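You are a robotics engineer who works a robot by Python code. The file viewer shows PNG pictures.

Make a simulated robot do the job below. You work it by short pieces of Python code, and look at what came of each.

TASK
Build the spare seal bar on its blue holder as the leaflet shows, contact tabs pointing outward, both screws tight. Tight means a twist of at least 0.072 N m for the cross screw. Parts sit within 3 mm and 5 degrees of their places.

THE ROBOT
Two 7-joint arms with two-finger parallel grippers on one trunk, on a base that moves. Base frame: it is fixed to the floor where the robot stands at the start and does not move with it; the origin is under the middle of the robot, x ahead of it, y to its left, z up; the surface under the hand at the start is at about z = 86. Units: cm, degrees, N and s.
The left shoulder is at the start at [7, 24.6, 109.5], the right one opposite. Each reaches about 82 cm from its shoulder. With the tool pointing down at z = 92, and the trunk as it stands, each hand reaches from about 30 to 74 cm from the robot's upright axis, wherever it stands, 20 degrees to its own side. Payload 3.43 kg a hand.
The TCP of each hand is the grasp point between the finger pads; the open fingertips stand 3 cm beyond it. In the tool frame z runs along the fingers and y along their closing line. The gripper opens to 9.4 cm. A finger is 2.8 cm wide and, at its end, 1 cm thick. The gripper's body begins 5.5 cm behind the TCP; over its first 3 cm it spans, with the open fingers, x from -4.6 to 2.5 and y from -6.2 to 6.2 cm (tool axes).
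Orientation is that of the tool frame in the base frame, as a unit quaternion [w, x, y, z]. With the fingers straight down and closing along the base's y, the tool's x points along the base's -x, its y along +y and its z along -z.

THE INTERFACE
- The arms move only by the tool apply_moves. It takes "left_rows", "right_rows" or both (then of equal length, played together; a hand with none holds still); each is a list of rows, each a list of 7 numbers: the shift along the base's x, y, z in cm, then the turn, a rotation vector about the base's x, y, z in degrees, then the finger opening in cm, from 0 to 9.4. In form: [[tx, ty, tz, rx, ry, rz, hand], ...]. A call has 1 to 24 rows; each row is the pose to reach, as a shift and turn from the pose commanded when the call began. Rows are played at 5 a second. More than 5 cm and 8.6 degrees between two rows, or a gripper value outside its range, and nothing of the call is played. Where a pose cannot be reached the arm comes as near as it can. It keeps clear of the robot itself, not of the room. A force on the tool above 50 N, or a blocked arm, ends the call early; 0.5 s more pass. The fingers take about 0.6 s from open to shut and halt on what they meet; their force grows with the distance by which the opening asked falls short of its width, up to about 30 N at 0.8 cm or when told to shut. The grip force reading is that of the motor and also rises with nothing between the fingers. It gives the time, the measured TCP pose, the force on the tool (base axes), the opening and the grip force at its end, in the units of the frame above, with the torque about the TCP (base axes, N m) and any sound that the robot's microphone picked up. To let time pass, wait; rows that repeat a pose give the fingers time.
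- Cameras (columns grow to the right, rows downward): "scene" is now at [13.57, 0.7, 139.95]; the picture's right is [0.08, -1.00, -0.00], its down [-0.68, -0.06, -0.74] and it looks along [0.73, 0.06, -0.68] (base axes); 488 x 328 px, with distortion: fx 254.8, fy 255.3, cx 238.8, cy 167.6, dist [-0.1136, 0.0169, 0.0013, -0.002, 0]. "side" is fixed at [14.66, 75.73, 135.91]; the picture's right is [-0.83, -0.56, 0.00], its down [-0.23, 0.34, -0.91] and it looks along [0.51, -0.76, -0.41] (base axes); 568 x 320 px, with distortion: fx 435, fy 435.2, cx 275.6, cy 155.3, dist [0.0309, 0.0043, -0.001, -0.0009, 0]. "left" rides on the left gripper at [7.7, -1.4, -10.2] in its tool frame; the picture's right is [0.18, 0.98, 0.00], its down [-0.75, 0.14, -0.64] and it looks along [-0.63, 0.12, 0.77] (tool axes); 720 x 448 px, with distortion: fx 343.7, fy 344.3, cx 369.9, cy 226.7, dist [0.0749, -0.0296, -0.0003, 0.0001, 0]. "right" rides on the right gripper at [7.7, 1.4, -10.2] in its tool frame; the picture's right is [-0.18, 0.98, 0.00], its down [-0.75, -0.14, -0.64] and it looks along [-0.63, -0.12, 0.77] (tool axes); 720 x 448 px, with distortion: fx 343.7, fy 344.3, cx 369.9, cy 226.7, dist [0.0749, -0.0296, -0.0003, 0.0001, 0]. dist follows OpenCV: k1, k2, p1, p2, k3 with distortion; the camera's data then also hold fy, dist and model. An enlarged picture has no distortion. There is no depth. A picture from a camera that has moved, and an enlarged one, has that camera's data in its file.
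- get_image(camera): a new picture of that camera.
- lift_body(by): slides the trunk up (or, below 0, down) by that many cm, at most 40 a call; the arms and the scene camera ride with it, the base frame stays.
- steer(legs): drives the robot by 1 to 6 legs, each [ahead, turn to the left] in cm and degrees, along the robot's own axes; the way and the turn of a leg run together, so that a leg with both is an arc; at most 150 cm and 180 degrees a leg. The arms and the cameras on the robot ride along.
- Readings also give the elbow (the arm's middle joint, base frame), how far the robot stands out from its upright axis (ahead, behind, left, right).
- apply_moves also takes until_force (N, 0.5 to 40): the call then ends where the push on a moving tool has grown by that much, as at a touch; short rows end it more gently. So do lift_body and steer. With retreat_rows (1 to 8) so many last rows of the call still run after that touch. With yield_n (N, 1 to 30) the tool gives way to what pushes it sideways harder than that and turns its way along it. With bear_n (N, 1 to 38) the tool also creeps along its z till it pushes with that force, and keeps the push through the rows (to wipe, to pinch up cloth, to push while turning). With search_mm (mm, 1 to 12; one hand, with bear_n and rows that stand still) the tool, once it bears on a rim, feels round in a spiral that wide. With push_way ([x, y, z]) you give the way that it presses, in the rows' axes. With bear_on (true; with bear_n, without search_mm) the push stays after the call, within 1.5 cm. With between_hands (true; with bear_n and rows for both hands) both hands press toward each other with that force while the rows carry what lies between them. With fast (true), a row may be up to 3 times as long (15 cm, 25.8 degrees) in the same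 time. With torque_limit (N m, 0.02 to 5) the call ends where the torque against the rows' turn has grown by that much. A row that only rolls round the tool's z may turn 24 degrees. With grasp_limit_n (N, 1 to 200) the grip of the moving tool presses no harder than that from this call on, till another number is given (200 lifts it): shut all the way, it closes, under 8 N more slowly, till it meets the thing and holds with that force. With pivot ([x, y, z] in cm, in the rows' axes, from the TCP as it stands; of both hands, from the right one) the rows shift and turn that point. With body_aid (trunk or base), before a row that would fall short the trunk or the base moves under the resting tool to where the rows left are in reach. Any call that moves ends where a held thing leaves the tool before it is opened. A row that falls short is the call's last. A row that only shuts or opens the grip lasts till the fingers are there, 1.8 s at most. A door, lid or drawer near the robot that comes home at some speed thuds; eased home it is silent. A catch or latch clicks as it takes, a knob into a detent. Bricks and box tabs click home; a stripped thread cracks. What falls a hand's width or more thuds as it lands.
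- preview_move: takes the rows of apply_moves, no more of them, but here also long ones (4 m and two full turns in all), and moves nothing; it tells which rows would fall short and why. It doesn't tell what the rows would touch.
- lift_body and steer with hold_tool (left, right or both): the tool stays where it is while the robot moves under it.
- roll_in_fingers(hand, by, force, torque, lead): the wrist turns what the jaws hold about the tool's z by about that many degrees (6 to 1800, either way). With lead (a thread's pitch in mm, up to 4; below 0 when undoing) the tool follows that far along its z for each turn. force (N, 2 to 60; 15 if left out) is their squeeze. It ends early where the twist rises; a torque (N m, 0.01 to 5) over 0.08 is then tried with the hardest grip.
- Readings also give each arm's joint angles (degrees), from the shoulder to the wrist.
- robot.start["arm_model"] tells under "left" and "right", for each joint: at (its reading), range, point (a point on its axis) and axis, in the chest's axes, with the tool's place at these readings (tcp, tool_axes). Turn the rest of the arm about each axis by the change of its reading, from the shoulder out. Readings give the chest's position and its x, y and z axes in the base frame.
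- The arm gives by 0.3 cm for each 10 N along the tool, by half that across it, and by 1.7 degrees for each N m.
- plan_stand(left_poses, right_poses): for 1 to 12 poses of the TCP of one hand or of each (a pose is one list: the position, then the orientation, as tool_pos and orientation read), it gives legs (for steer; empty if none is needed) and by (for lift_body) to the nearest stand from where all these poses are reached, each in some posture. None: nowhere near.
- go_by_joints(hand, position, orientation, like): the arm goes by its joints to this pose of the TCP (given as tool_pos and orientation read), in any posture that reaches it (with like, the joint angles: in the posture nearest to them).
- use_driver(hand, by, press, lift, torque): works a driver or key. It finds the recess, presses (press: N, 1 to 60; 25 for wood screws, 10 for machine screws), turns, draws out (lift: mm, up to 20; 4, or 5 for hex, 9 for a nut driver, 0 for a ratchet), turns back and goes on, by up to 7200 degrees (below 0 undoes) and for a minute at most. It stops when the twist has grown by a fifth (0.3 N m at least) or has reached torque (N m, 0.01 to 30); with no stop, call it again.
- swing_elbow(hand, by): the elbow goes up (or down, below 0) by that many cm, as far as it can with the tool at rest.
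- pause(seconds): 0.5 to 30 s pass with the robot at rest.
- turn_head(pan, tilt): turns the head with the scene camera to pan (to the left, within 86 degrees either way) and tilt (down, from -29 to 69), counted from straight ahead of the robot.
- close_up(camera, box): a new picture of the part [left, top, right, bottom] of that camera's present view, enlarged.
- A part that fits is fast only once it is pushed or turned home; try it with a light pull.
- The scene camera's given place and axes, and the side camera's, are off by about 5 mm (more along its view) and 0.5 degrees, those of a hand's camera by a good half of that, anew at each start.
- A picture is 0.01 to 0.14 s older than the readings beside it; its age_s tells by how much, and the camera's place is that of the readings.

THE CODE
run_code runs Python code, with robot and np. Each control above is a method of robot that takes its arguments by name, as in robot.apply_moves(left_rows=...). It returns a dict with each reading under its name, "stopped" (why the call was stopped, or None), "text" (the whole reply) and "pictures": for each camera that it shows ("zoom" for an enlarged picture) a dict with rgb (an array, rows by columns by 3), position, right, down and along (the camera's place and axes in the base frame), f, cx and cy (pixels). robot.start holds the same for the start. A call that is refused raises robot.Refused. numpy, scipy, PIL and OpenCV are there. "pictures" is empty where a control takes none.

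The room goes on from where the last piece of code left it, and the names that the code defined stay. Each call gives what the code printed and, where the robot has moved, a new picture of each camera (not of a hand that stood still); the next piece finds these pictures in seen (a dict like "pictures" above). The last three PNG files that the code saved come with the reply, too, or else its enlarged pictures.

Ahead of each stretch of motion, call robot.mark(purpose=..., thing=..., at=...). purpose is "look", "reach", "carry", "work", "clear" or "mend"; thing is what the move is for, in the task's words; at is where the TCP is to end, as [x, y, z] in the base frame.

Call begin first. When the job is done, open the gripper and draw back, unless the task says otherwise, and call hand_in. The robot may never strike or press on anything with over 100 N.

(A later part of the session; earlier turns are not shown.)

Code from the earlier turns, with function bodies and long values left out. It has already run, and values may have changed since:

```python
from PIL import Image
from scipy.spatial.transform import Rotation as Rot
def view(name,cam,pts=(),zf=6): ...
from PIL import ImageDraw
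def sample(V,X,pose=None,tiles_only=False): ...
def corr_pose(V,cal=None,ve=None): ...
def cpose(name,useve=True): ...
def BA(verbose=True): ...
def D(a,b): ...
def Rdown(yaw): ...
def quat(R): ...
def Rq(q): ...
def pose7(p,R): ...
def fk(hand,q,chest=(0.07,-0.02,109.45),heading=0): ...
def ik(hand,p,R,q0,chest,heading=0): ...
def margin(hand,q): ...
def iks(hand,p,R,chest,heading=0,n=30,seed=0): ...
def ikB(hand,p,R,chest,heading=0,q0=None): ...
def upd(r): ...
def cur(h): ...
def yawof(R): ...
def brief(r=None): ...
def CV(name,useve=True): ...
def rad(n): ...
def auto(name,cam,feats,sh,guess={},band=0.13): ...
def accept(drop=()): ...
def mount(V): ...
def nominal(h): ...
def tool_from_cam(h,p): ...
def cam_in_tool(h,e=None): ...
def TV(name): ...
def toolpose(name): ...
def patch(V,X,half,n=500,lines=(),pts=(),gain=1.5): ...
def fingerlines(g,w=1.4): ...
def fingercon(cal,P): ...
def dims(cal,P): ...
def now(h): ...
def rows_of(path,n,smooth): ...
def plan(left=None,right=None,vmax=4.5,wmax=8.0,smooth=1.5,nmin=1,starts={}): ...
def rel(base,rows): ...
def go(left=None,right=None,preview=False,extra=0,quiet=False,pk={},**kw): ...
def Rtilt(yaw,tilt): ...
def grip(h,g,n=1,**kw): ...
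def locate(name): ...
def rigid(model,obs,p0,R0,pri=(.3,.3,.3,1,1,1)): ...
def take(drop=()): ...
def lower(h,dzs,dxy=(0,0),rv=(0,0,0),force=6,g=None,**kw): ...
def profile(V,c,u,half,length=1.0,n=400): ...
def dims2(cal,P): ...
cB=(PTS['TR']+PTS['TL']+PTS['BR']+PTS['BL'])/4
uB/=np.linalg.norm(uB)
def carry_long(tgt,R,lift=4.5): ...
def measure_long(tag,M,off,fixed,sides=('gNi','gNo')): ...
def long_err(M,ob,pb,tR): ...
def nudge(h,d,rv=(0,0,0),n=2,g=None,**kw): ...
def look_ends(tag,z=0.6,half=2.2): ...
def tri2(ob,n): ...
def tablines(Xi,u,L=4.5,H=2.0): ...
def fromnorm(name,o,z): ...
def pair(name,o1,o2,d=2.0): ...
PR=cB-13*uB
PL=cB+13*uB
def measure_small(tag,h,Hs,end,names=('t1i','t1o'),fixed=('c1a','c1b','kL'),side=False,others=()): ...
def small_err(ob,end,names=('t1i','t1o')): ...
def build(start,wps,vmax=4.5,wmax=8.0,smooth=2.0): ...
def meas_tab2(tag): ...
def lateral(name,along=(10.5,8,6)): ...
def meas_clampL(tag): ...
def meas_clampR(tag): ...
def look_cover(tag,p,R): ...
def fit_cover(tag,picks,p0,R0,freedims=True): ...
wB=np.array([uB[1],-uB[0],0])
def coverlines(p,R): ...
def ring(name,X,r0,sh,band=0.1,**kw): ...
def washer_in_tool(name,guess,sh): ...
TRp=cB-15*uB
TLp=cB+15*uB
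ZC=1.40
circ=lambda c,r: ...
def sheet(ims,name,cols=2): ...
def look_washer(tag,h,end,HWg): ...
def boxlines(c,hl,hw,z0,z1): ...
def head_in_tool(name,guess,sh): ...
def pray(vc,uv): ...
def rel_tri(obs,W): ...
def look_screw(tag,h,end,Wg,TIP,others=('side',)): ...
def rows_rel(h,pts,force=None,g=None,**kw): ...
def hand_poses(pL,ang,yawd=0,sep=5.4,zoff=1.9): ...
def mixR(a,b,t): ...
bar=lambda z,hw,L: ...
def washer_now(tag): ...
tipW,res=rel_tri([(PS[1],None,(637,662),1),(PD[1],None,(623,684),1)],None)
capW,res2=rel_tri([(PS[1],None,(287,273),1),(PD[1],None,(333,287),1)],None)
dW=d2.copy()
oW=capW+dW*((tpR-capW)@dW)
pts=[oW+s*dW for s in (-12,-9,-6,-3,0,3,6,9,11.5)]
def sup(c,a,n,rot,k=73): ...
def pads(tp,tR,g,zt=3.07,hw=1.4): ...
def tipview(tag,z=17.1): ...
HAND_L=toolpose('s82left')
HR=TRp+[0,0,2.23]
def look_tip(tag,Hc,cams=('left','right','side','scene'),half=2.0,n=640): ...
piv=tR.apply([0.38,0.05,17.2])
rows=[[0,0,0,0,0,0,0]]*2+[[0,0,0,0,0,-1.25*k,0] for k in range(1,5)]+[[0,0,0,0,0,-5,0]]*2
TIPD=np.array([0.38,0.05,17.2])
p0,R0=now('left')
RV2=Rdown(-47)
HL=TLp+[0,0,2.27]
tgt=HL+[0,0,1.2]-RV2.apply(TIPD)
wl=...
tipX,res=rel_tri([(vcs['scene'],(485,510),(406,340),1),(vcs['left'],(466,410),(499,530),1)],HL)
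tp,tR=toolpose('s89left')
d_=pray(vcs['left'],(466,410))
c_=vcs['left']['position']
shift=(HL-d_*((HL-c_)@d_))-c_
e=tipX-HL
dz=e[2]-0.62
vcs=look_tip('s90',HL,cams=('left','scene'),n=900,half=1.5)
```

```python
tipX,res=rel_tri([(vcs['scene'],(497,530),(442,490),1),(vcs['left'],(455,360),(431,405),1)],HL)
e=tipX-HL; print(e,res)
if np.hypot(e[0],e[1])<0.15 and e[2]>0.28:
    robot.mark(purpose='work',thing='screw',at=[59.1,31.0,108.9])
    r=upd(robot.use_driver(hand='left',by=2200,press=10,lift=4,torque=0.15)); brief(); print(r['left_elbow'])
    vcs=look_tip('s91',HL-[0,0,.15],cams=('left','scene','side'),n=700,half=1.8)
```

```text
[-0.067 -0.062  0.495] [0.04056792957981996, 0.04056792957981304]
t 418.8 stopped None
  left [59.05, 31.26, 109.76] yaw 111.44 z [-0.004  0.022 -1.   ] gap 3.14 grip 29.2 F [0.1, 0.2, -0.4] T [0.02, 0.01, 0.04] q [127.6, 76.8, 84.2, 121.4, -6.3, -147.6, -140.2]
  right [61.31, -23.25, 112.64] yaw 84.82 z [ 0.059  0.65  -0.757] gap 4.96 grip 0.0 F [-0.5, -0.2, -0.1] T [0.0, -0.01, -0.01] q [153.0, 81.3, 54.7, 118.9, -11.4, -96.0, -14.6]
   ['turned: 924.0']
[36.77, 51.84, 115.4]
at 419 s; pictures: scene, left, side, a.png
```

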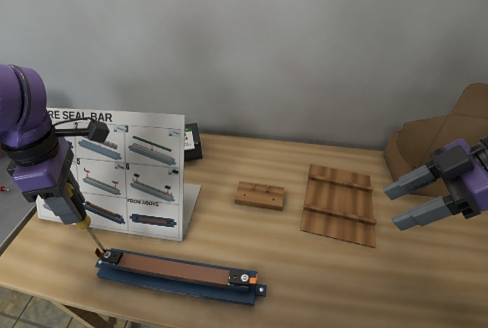

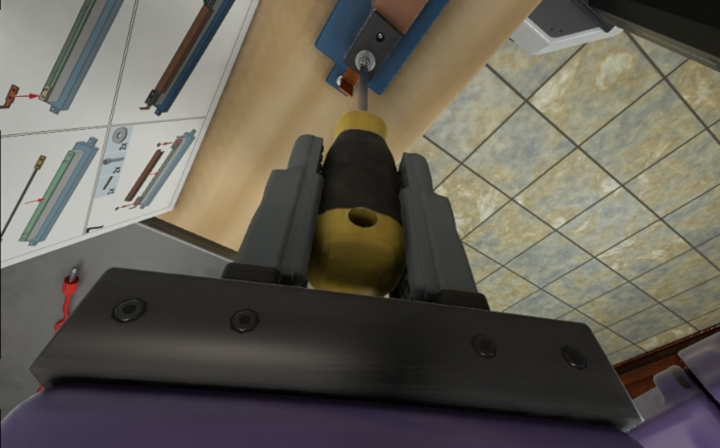

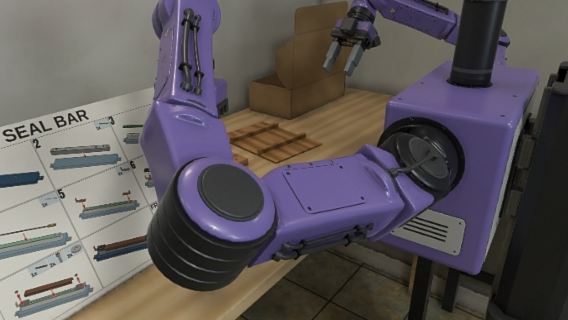

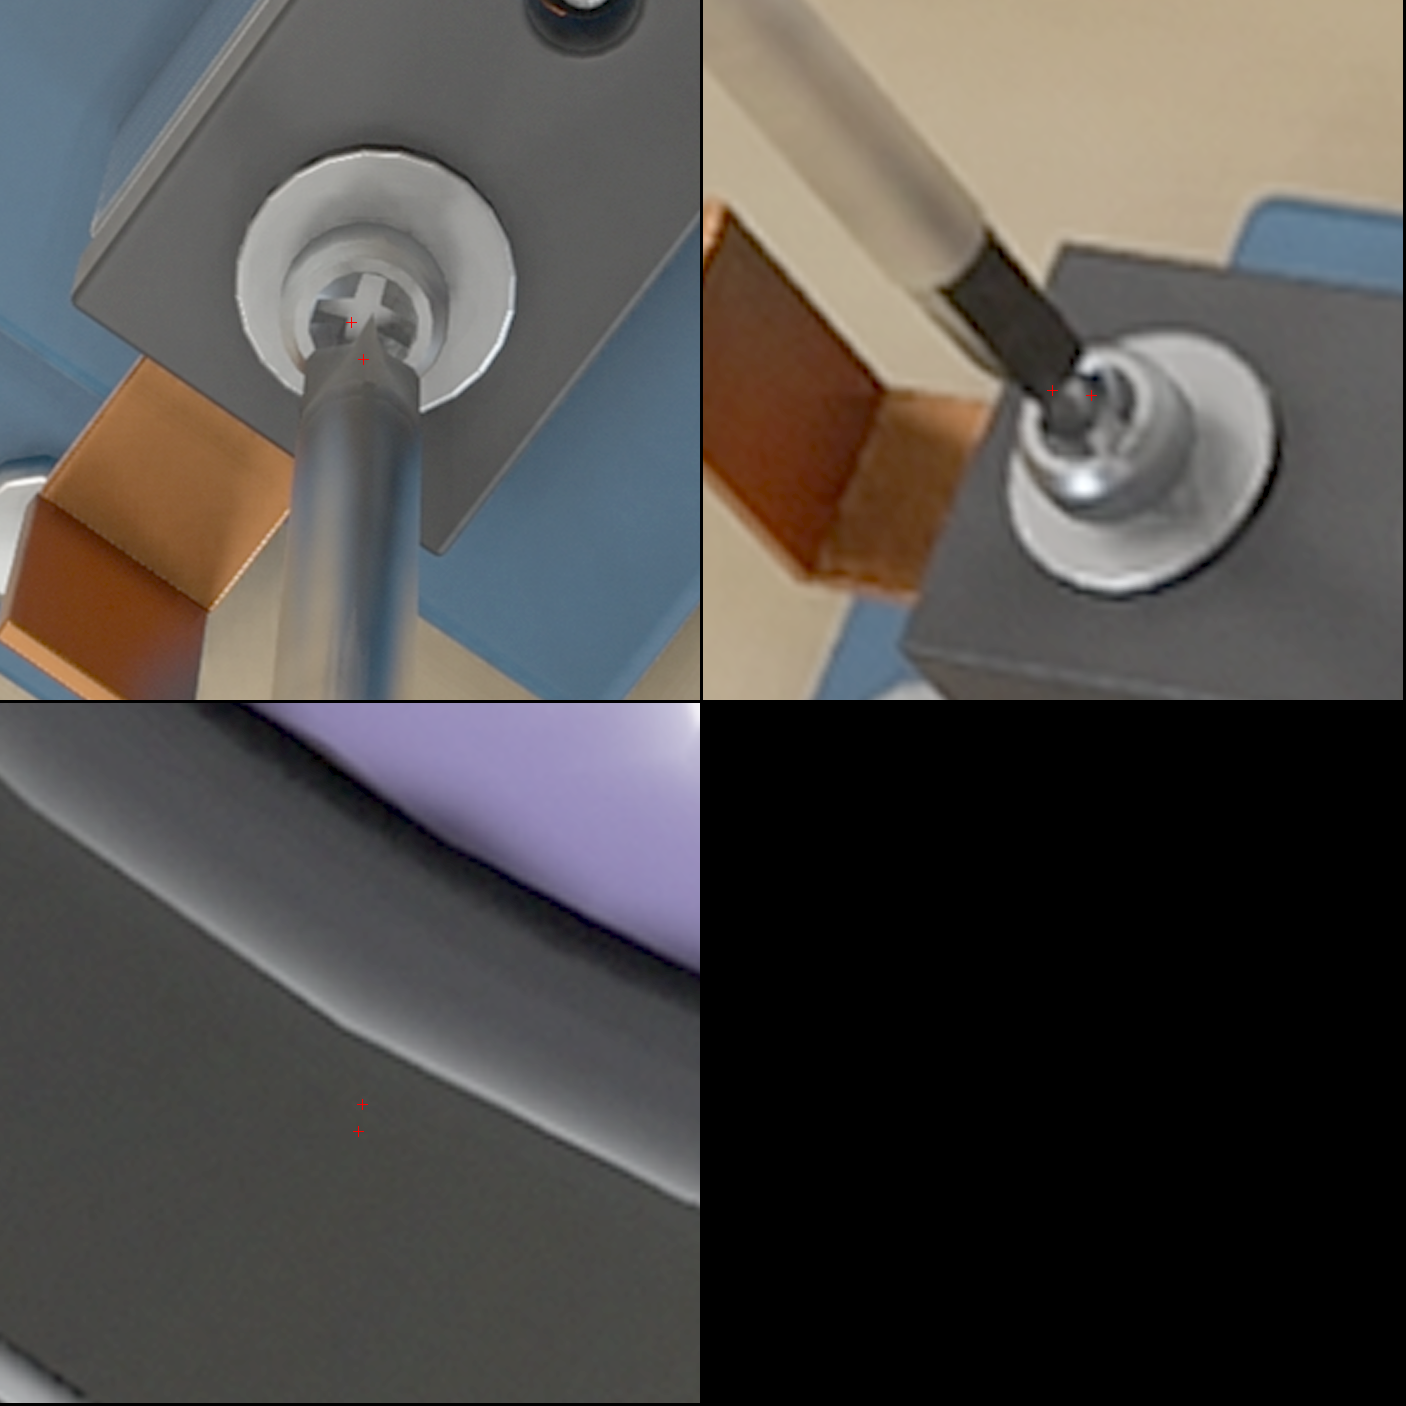

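```python
r=upd(robot.use_driver(hand='left',by=1200,press=10,lift=4,torque=0.15)); brief(); print(r['left_elbow'])
vcs=look_tip('s92',HL-[0,0,.3],cams=('left','scene'),n=900,half=1.8)
```

```text
t 443.5 stopped the twist has grown
  left [59.19, 31.22, 108.88] yaw 154.23 z [-0.027  0.016 -1.   ] gap 3.14 grip 29.7 F [-0.6, 0.4, 1.5] T [0.09, 0.13, 0.0] q [133.4, 76.5, 76.7, 121.4, -8.3, -144.0, -100.7]
  right [61.36, -23.23, 112.78] yaw 84.82 z [ 0.059  0.65  -0.757] gap 4.96 grip 0.1 F [0.3, -0.5, -0.1] T [0.02, 0.02, 0.0] q [153.0, 81.3, 54.8, 118.9, -11.3, -96.0, -14.6]
   ['turned: 497.0', 'stopped: the twist has grown']
[36.6, 52.18, 115.68]
at 443 s; pictures: scene, left, side, a.png
```

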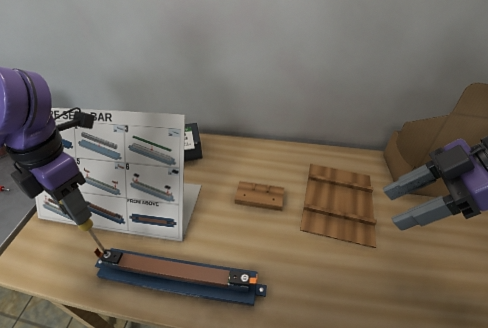

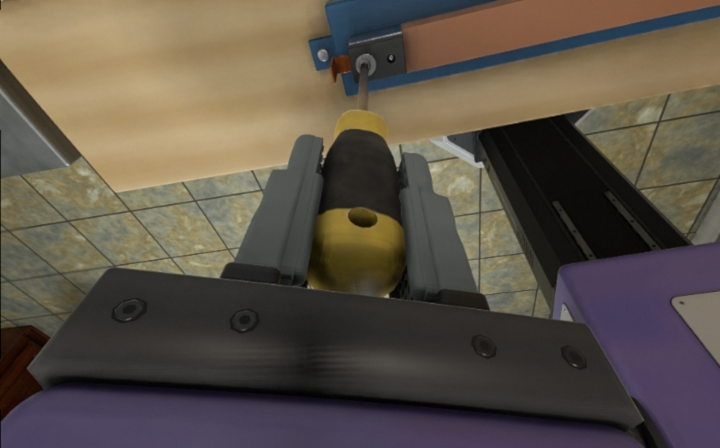

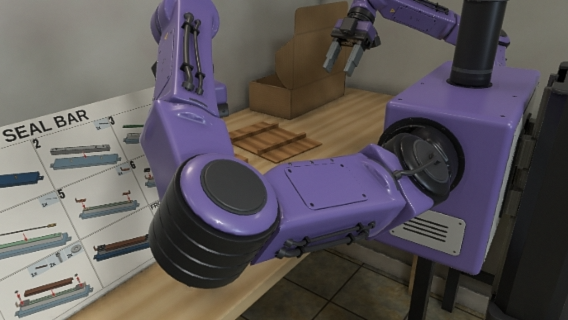

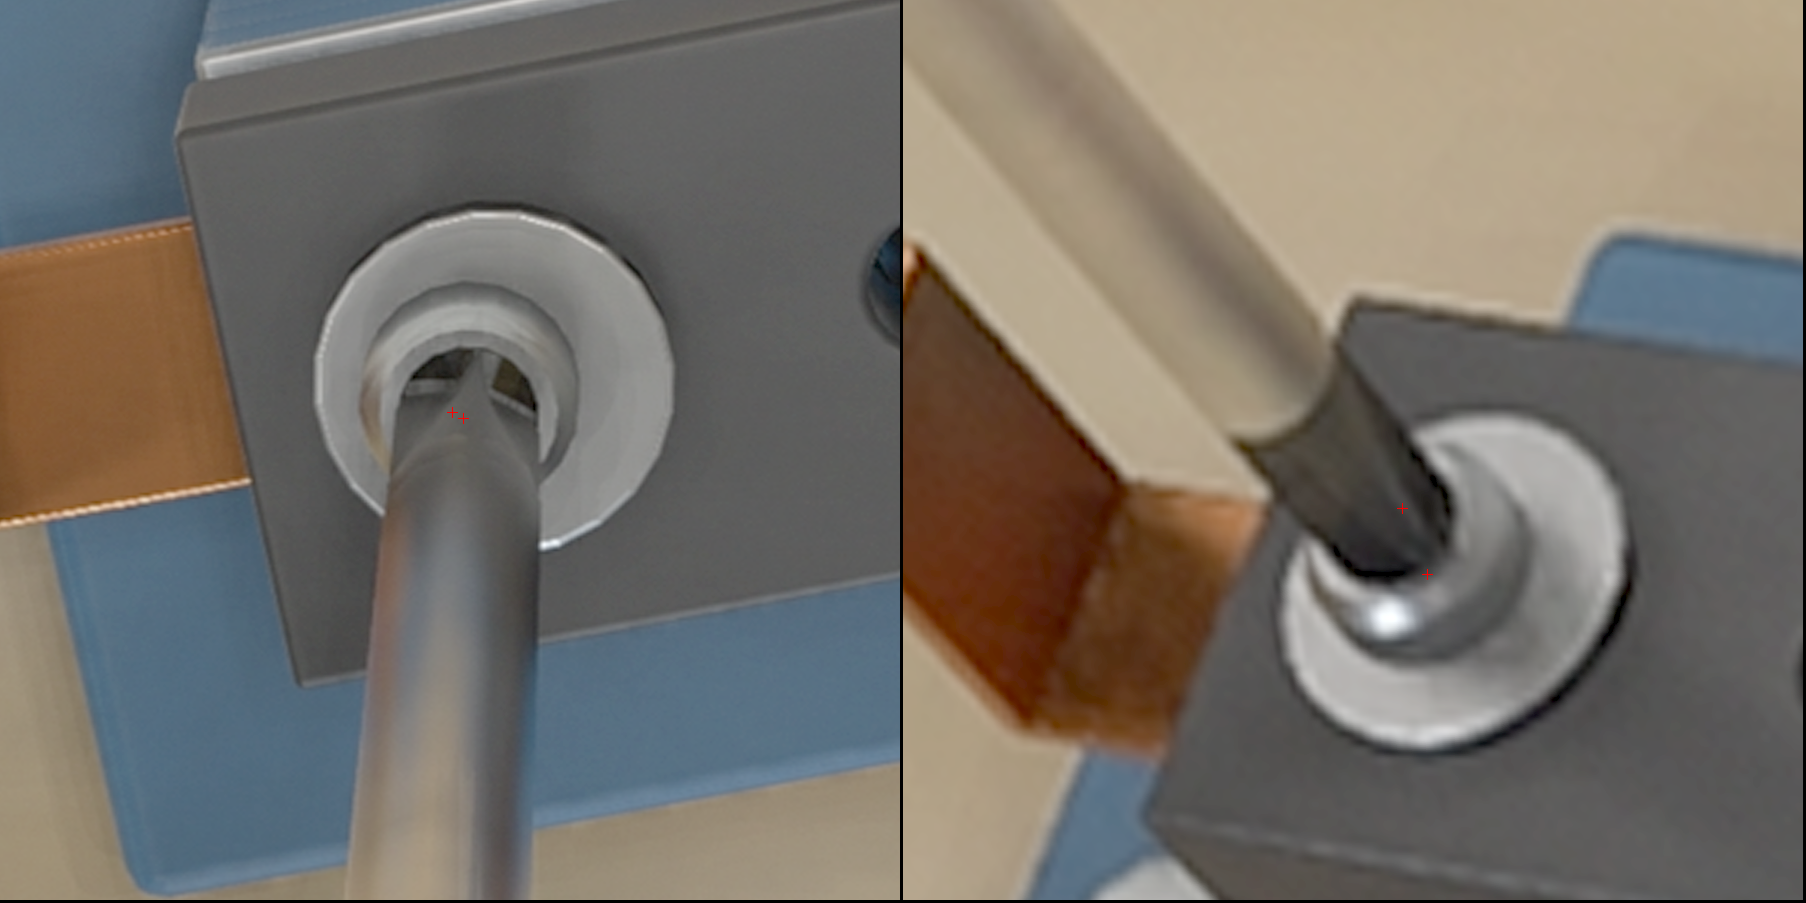

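```python
tp,tR=now('left'); piv=(HL-[0,0,0.55])-tp; print(piv,tR.inv().apply(piv))
rows=[[0,0,0,0,0,0,0]]*3+[[0,0,0,0,0,-2.0*k,0] for k in range(1,13)]
r=upd(robot.apply_moves(left_rows=[[float(x) for x in q] for q in rows],bear_n=9,torque_limit=0.2,pivot=[float(x) for x in piv])); brief()
vcs=look_tip('s93',HL-[0,0,.3],cams=('left','scene'),n=900,half=1.8)
```

```text
[ -0.02    0.087 -17.124] [ 0.492 -0.013 17.117]
t 446.2 stopped stopped in row 12 (left hand): the torque grew by the amount asked; the commanded pose is now the measured one
  left [59.04, 31.24, 108.76] yaw 142.65 z [-0.016  0.02  -1.   ] gap 3.14 grip 29.4 F [-1.2, -0.5, 0.5] T [-0.07, 0.07, -0.02] q [132.2, 76.9, 78.2, 121.9, -8.6, -144.2, -111.9]
  right [61.17, -23.24, 112.71] yaw 84.82 z [ 0.059  0.65  -0.757] gap 4.96 grip 0.0 F [0.3, -0.2, 0.4] T [0.02, 0.0, -0.01] q [153.0, 81.3, 54.8, 118.9, -11.3, -96.0, -14.6]
   ["left joints allow a turn about the tool's z of: [80.0, -300.0]", 'stopped in row 12 (left hand): the torque grew by the amount asked; the commanded pose is now the measured one']
at 446 s; pictures: scene, left, side, a.png
```

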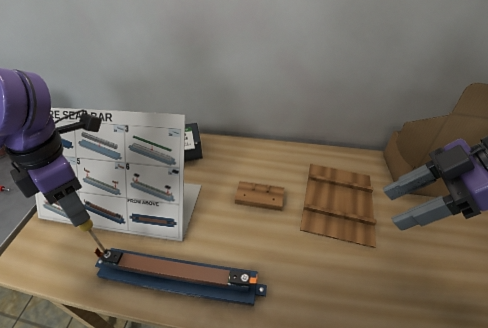

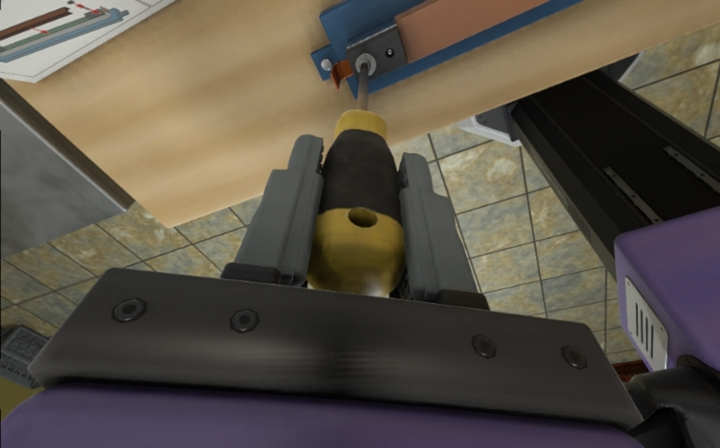

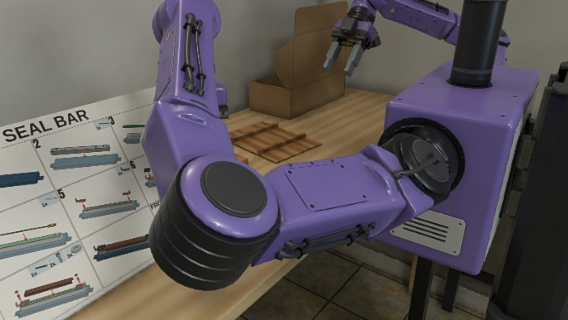

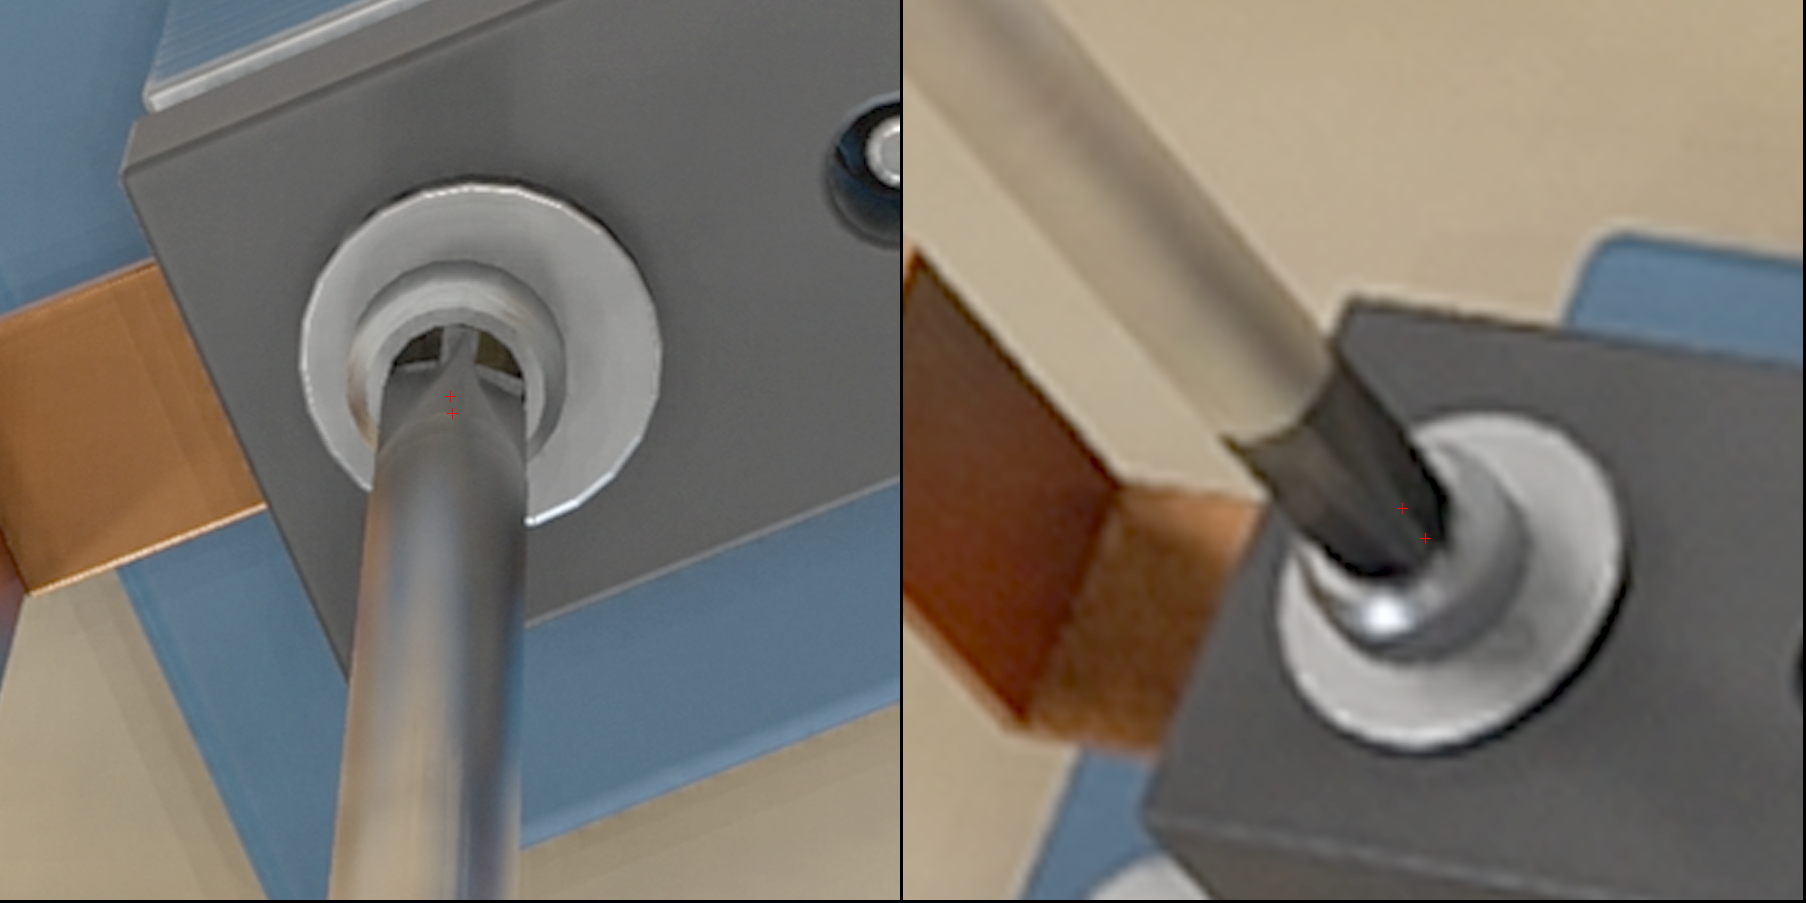

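```python
TIPD=np.array([0.45,0.02,17.2])
p0,R0=now('left'); pH,RHl=HAND_L
RHl2=RHl*Rot.from_euler('y',-1.15,degrees=True)
print(RHl2.apply(TIPD)+pH-tipW, RHl.apply([0.1,0,17.2])+pH-tipW)
def Rmid(yaw,f): return Rot.from_rotvec((RHl2*Rdown(-90.2).inv()).as_rotvec()*f)*Rdown(yaw)
robot.mark(purpose='carry',thing='screwdriver',at=[float(x) for x in pH])
wl=[(p0+[0,0,0.8],R0,0,0.6),(p0+[0,-0.2,3.0],Rdown(150),0,2.0),(np.array([60,19,113.5]),Rmid(195,.1),0),(np.array([61.3,4,113.5]),Rmid(240,.5),0),(pH+[0,4,2.2],Rmid(268,.95),0),(pH,RHl2,0,1.6)]
st,rows=go(left=wl,preview=True,pk=dict(wmax=8.3))
for a_ in rows['left']: print(a_[0].round(1),(a_[0]+a_[1].apply(TIPD)).round(1))
```

```text
[-0.101  0.064  0.18 ] [-0.12   0.065  0.189]
23 rows: every row is in reach
[ 59.1  31.1 109. ] [59.1 31.2 91.8]
[ 59.1  31.1 109.8] [59.2 31.1 92.5]
[ 59.1  30.8 111.2] [59.4 30.6 93.9]
[ 59.2  29.3 112. ] [59.5 29.  94.8]
[ 59.4  27.2 112.3] [59.6 26.6 95.1]
[ 59.5  25.1 112.6] [59.8 24.3 95.5]
[ 59.7  22.9 112.9] [59.9 22.  95.8]
[ 59.9  20.8 113.2] [60.1 19.7 96.1]
[ 60.   18.6 113.5] [60.2 17.1 96.3]
[ 60.2  16.2 113.5] [60.1 13.9 96.4]
[ 60.5  13.7 113.5] [60.  10.6 96.6]
[ 60.7  11.2 113.5] [60.1  7.3 96.8]
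[ 60.9   8.8 113.5] [60.2  3.9 97. ]
[ 61.1   6.3 113.5] [60.5  0.6 97.3]
[ 61.3   3.8 113.3] [60.7 -2.9 97.5]
[ 61.5   1.1 112.8] [60.6 -6.8 97.5]
[ 61.7  -1.7 112.1] [ 60.6 -10.7  97.5]
[ 61.9  -4.4 111.4] [ 60.7 -14.7  97.7]
[ 62.1  -7.1 110.8] [ 60.9 -18.4  97.8]
[ 62.1  -9.  110. ] [ 61.1 -20.8  97.6]
[ 62.1 -10.4 109.3] [ 61.1 -22.4  97. ]
[ 62.1 -11.6 108.6] [ 61.1 -23.8  96.5]
[ 62.1 -12.1 108.3] [ 61.1 -24.3  96.3]
at 446 s; pictures: scene, side
```

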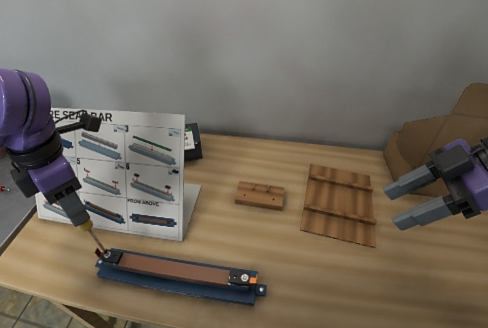

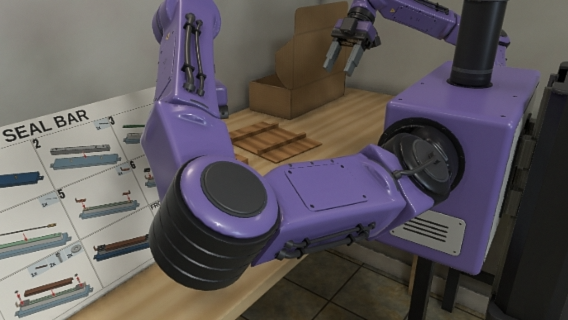

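```python
r=go(left=wl,pk=dict(wmax=8.3))
for c in ('scene','side','right'):
    view('s94'+c,c,[HL,HR,PL+[0,0,1],PR+[0,0,1],TLp+2*uB+[0,0,1],TRp-2*uB+[0,0,1]]+pts)
ims=[]
for c in ('scene','side'):
    for P in (TLp,TRp):
        ims.append(patch(CV('s94'+c),P+[0,0,1.2],3,900,gain=1.8)[0])
sheet(ims,'a.png',2)
PS=patch(CV('s94scene'),oW+3*dW,10,950,gain=1.8,pts=[capW,oW,tipW],lines=[[capW,tipW]]); PRr=patch(CV('s94right'),oW+1*dW,8,950,gain=1.8,pts=[capW,oW,tipW],lines=[[capW,tipW]])
sheet([PS[0],PRr[0]],'b.png',2)
```

```text
t 451.3 stopped None
  left [62.16, -12.07, 108.32] yaw -90.09 z [-0.062 -0.73  -0.681] gap 3.14 grip 29.2 F [-0.5, 0.2, -1.0] T [0.01, -0.01, -0.02] q [128.5, 22.0, 70.3, 105.4, -18.9, -42.5, -18.5]
  right [61.21, -23.26, 112.69] yaw 84.82 z [ 0.059  0.65  -0.757] gap 4.96 grip 0.1 F [0.3, -0.5, 0.7] T [0.03, 0.01, 0.02] q [153.0, 81.3, 54.7, 119.0, -11.4, -96.0, -14.6]
   ["left joints allow a turn about the tool's z of: [190.0, -250.0]"]
   left 23 rows; at [ 62.022 -11.938 108.289] yaw -90.02 miss [-0.11   0.143 -0.051] [-0.061  0.369  0.217]
at 451 s; pictures: scene, left, side, a.png, b.png
```

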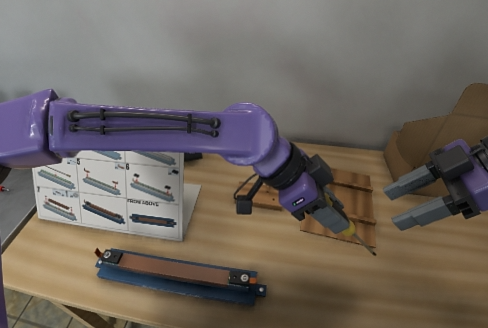

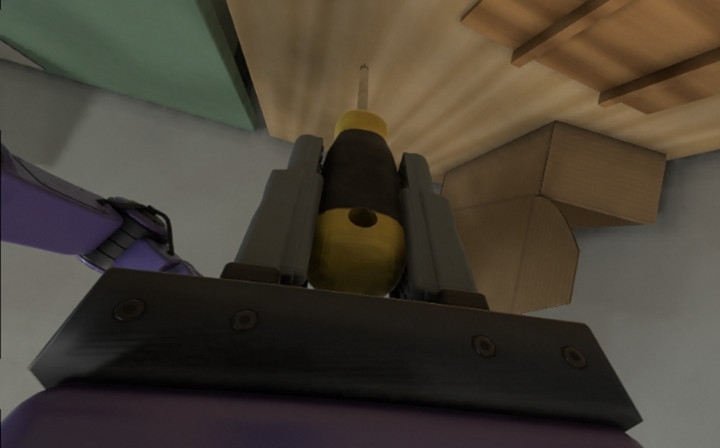

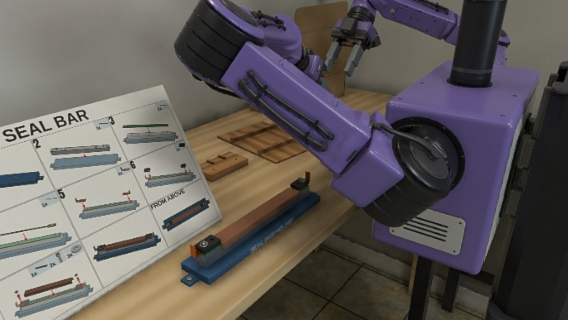

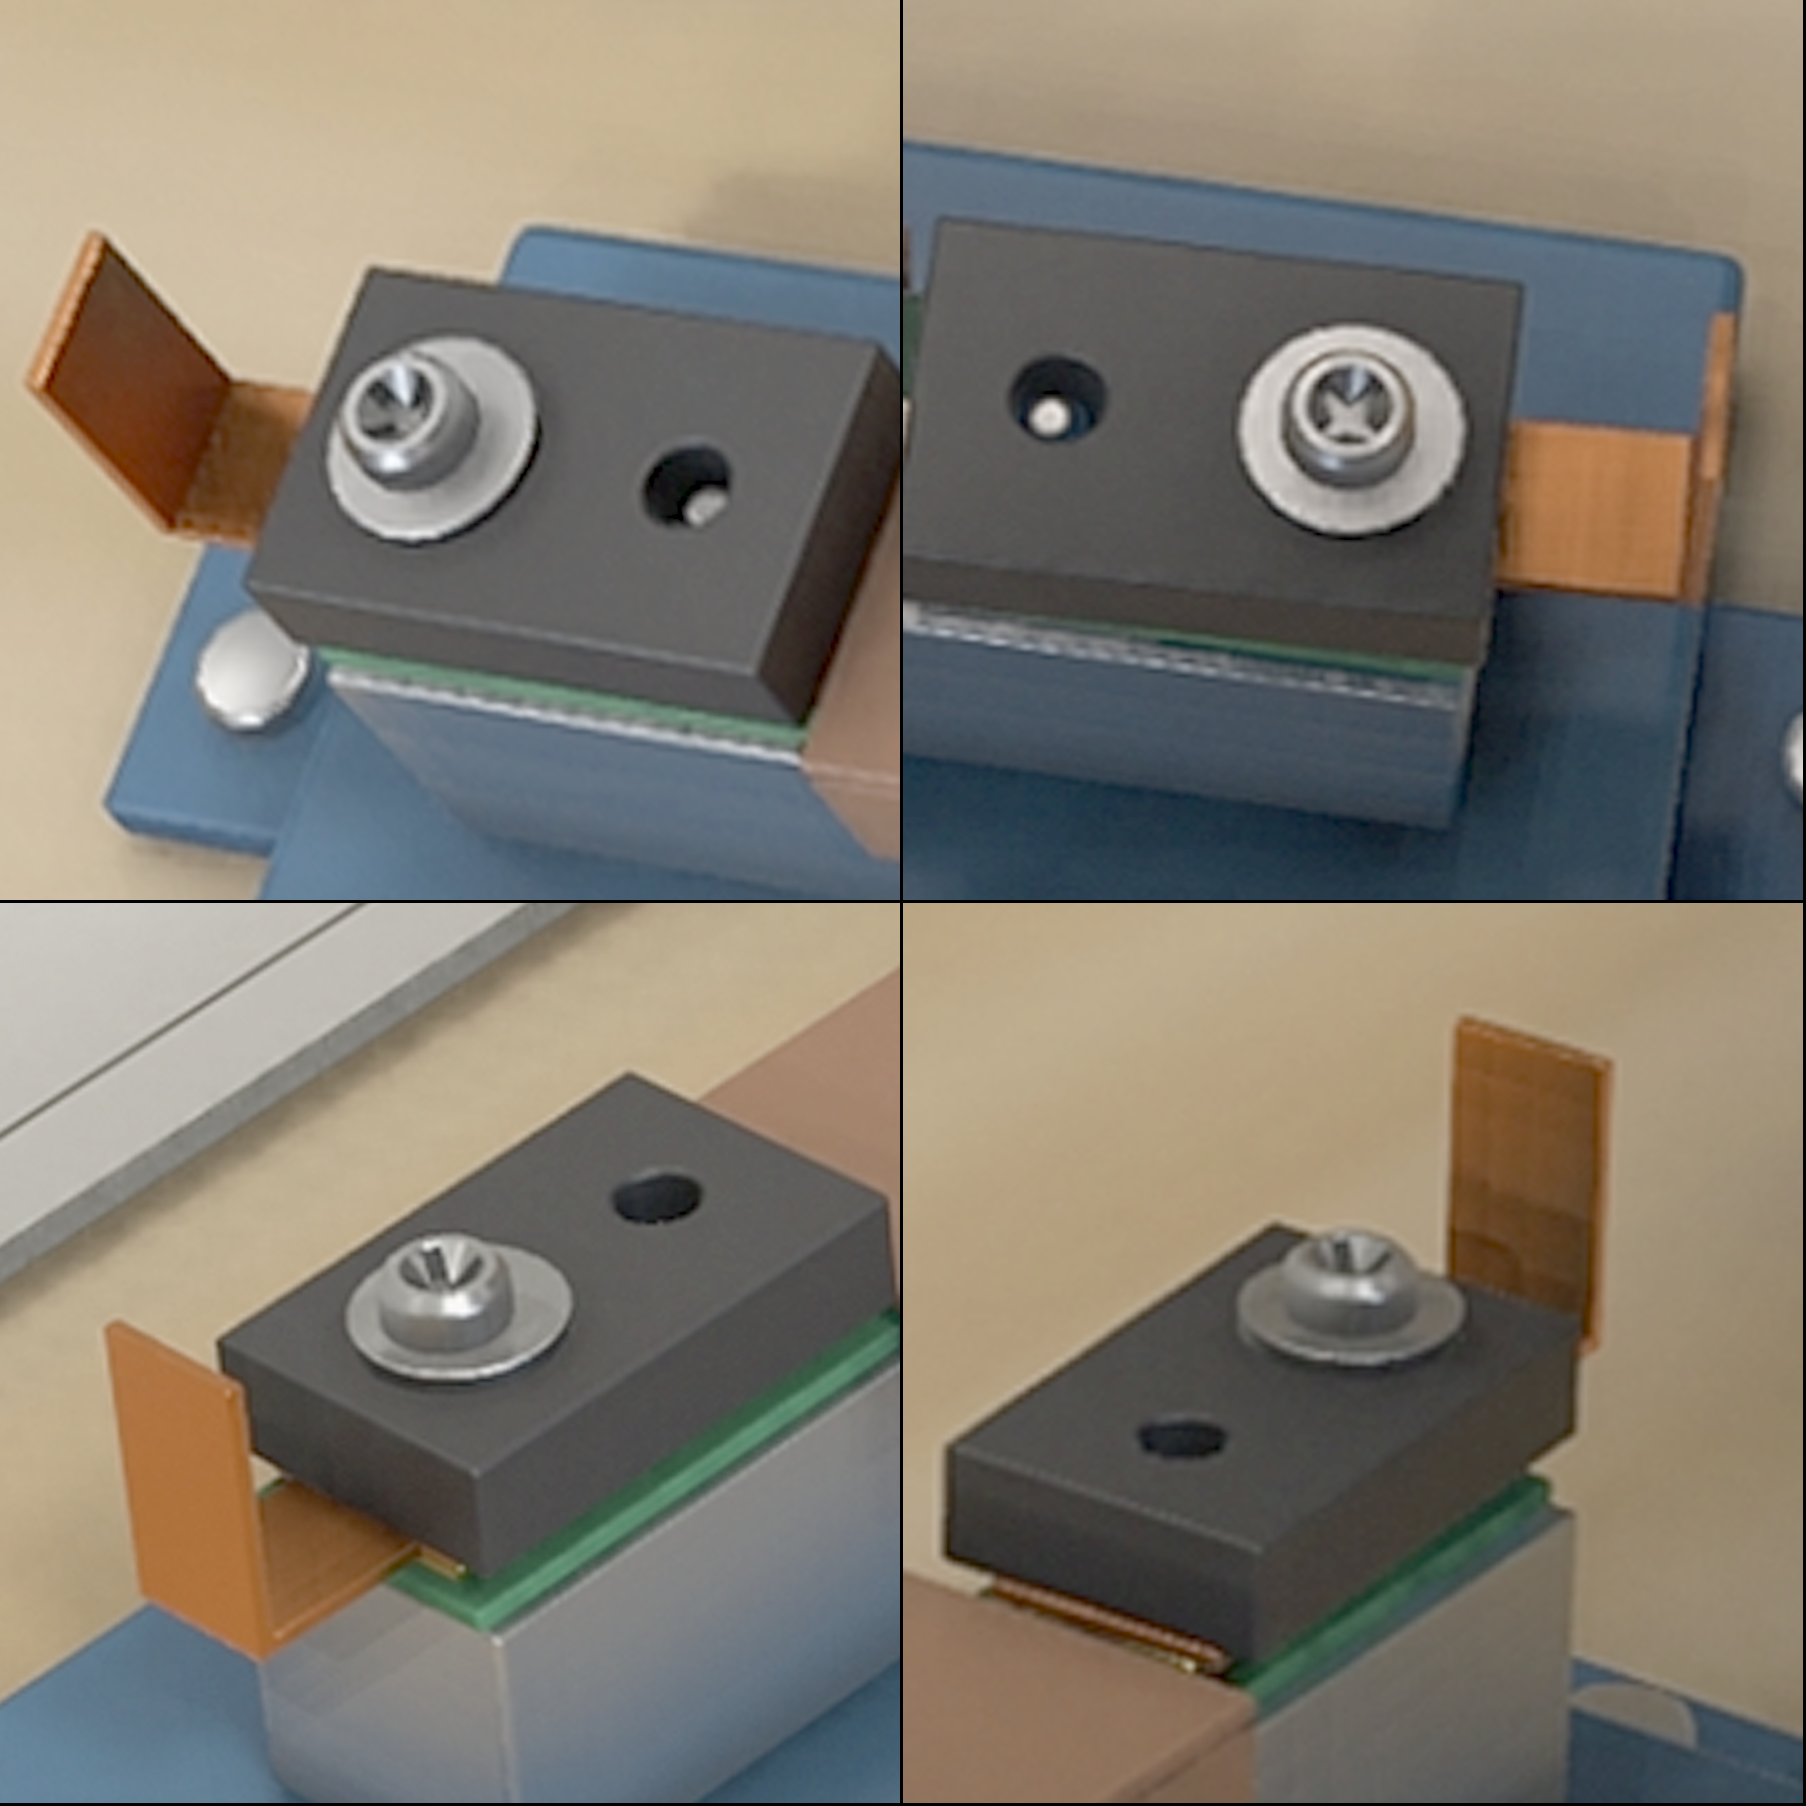

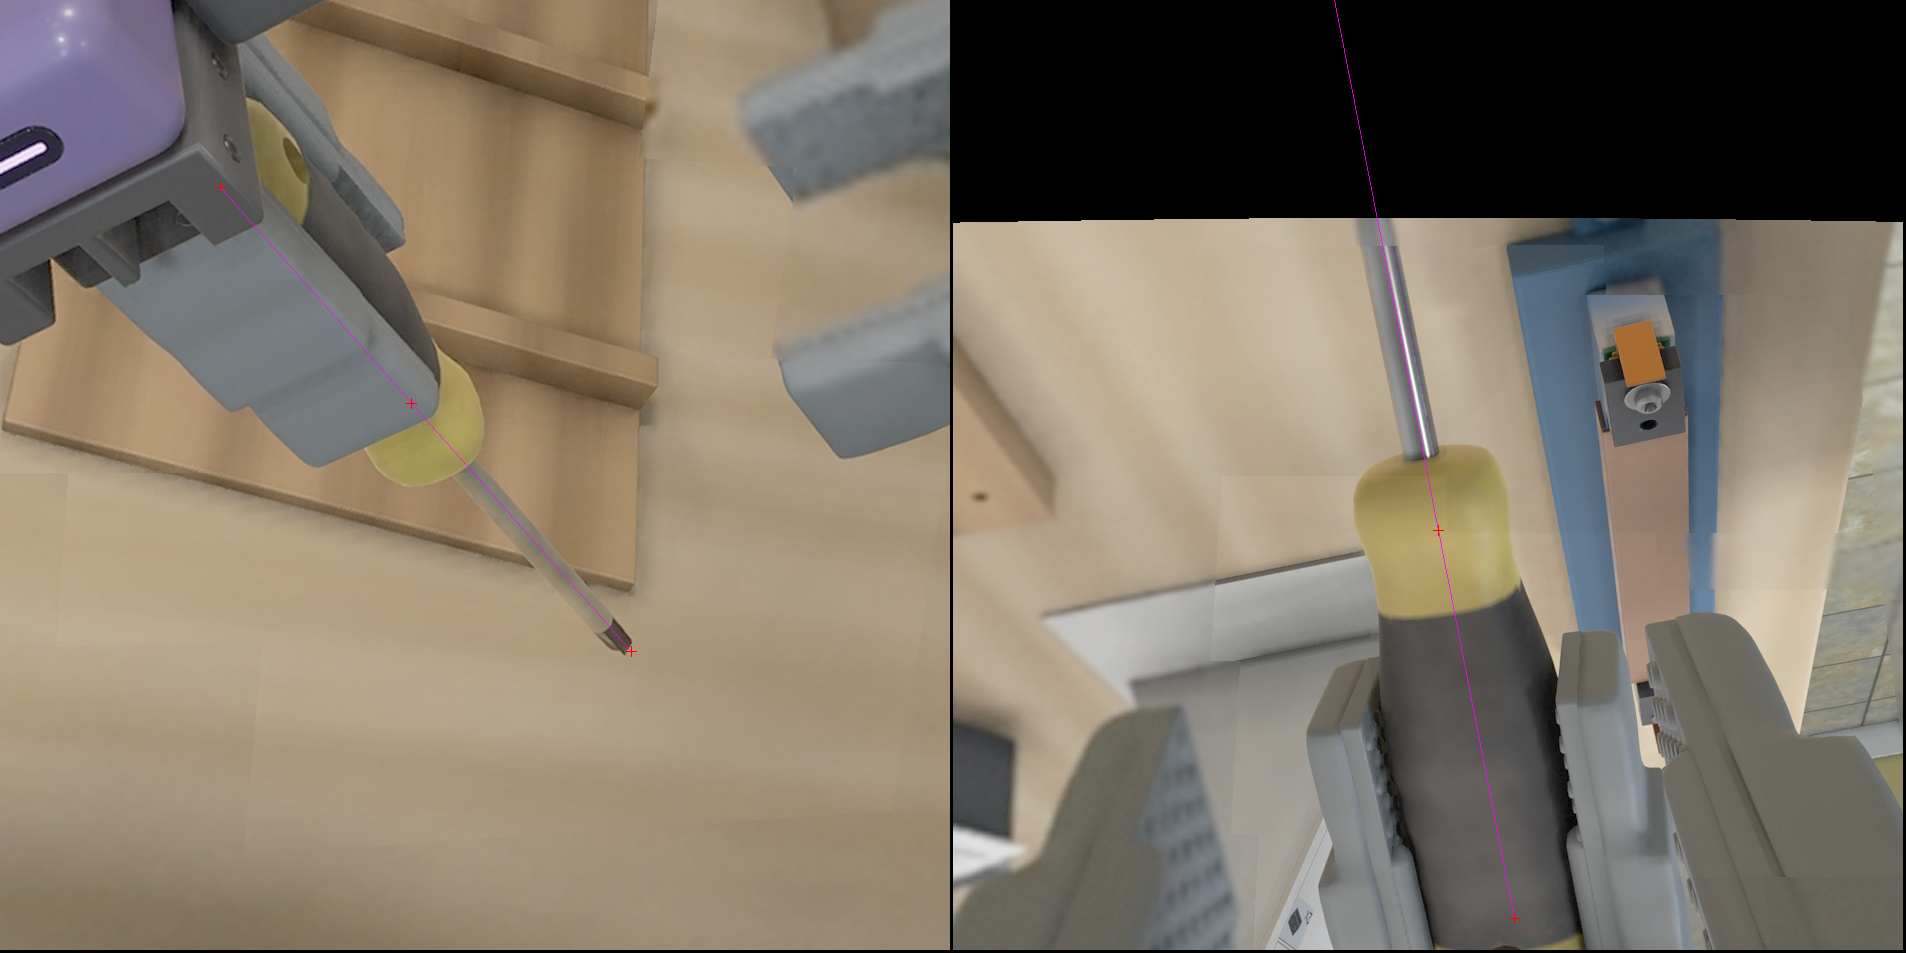

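```python
def barortho(V,c,hu,hw,res,z,gain=1.8,lines=()):
    nu,nw=int(2*hu/res),int(2*hw/res)
    us=hu-(np.arange(nu)+.5)*res; ws=hw-(np.arange(nw)+.5)*res
    X=np.array([c[0],c[1],z])+us[None,:,None]*uB+ws[:,None,None]*wB
    im=np.clip(255*(sample(V,X)/255.)**(1/gain),0,255).astype(np.uint8); I=Image.fromarray(im); d=ImageDraw.Draw(I,'RGBA')
    for l in lines: d.line([((hu-u)/res,(hw-w)/res) for u,w in l],fill=(255,0,255,170))
    return np.array(I)
def rect(u0,u1,hw): return [(u0,-hw),(u1,-hw),(u1,hw),(u0,hw),(u0,-hw)]
ims=[]
view('s94scene','scene',[cB+k*uB+[0,0,.5] for k in (-17,-15,-13,-11,-8,-4,0,4,8,11,13,15,17)])
for V_,nm in ((CV('s94scene'),'scene'),):
    for end,P in ((1,TLp),(-1,TRp)):
        ims.append(barortho(V_,P-end*1.0*uB,4.7,2.2,0.01,cB[2]+ZC,lines=[rect(-2,2,1.25)]))
        ims.append(barortho(V_,P-end*1.0*uB,4.7,2.2,0.01,cB[2]+0.4,lines=[rect(end*2,end*3.4,.6),rect(-2.05,2.05,1.25)]))
for nm,end,P in (('s93left',1,TLp),('s88left',-1,TRp)):
    ims.append(barortho(CV(nm),P-end*1.0*uB,4.7,2.2,0.01,cB[2]+ZC,lines=[rect(-2,2,1.25)]))
    ims.append(barortho(CV(nm),P-end*1.0*uB,4.7,2.2,0.01,cB[2]+0.4,lines=[rect(end*2,end*3.4,.6),rect(-2.05,2.05,1.25)]))
sheet(ims,'a.png',2)
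sheet([barortho(CV('s94scene'),cB,19.5,4,0.02,cB[2]+0.45,lines=[rect(-12,12,1.5)])],'b.png',1)
```

```text
at 451 s; pictures: a.png, b.png
```

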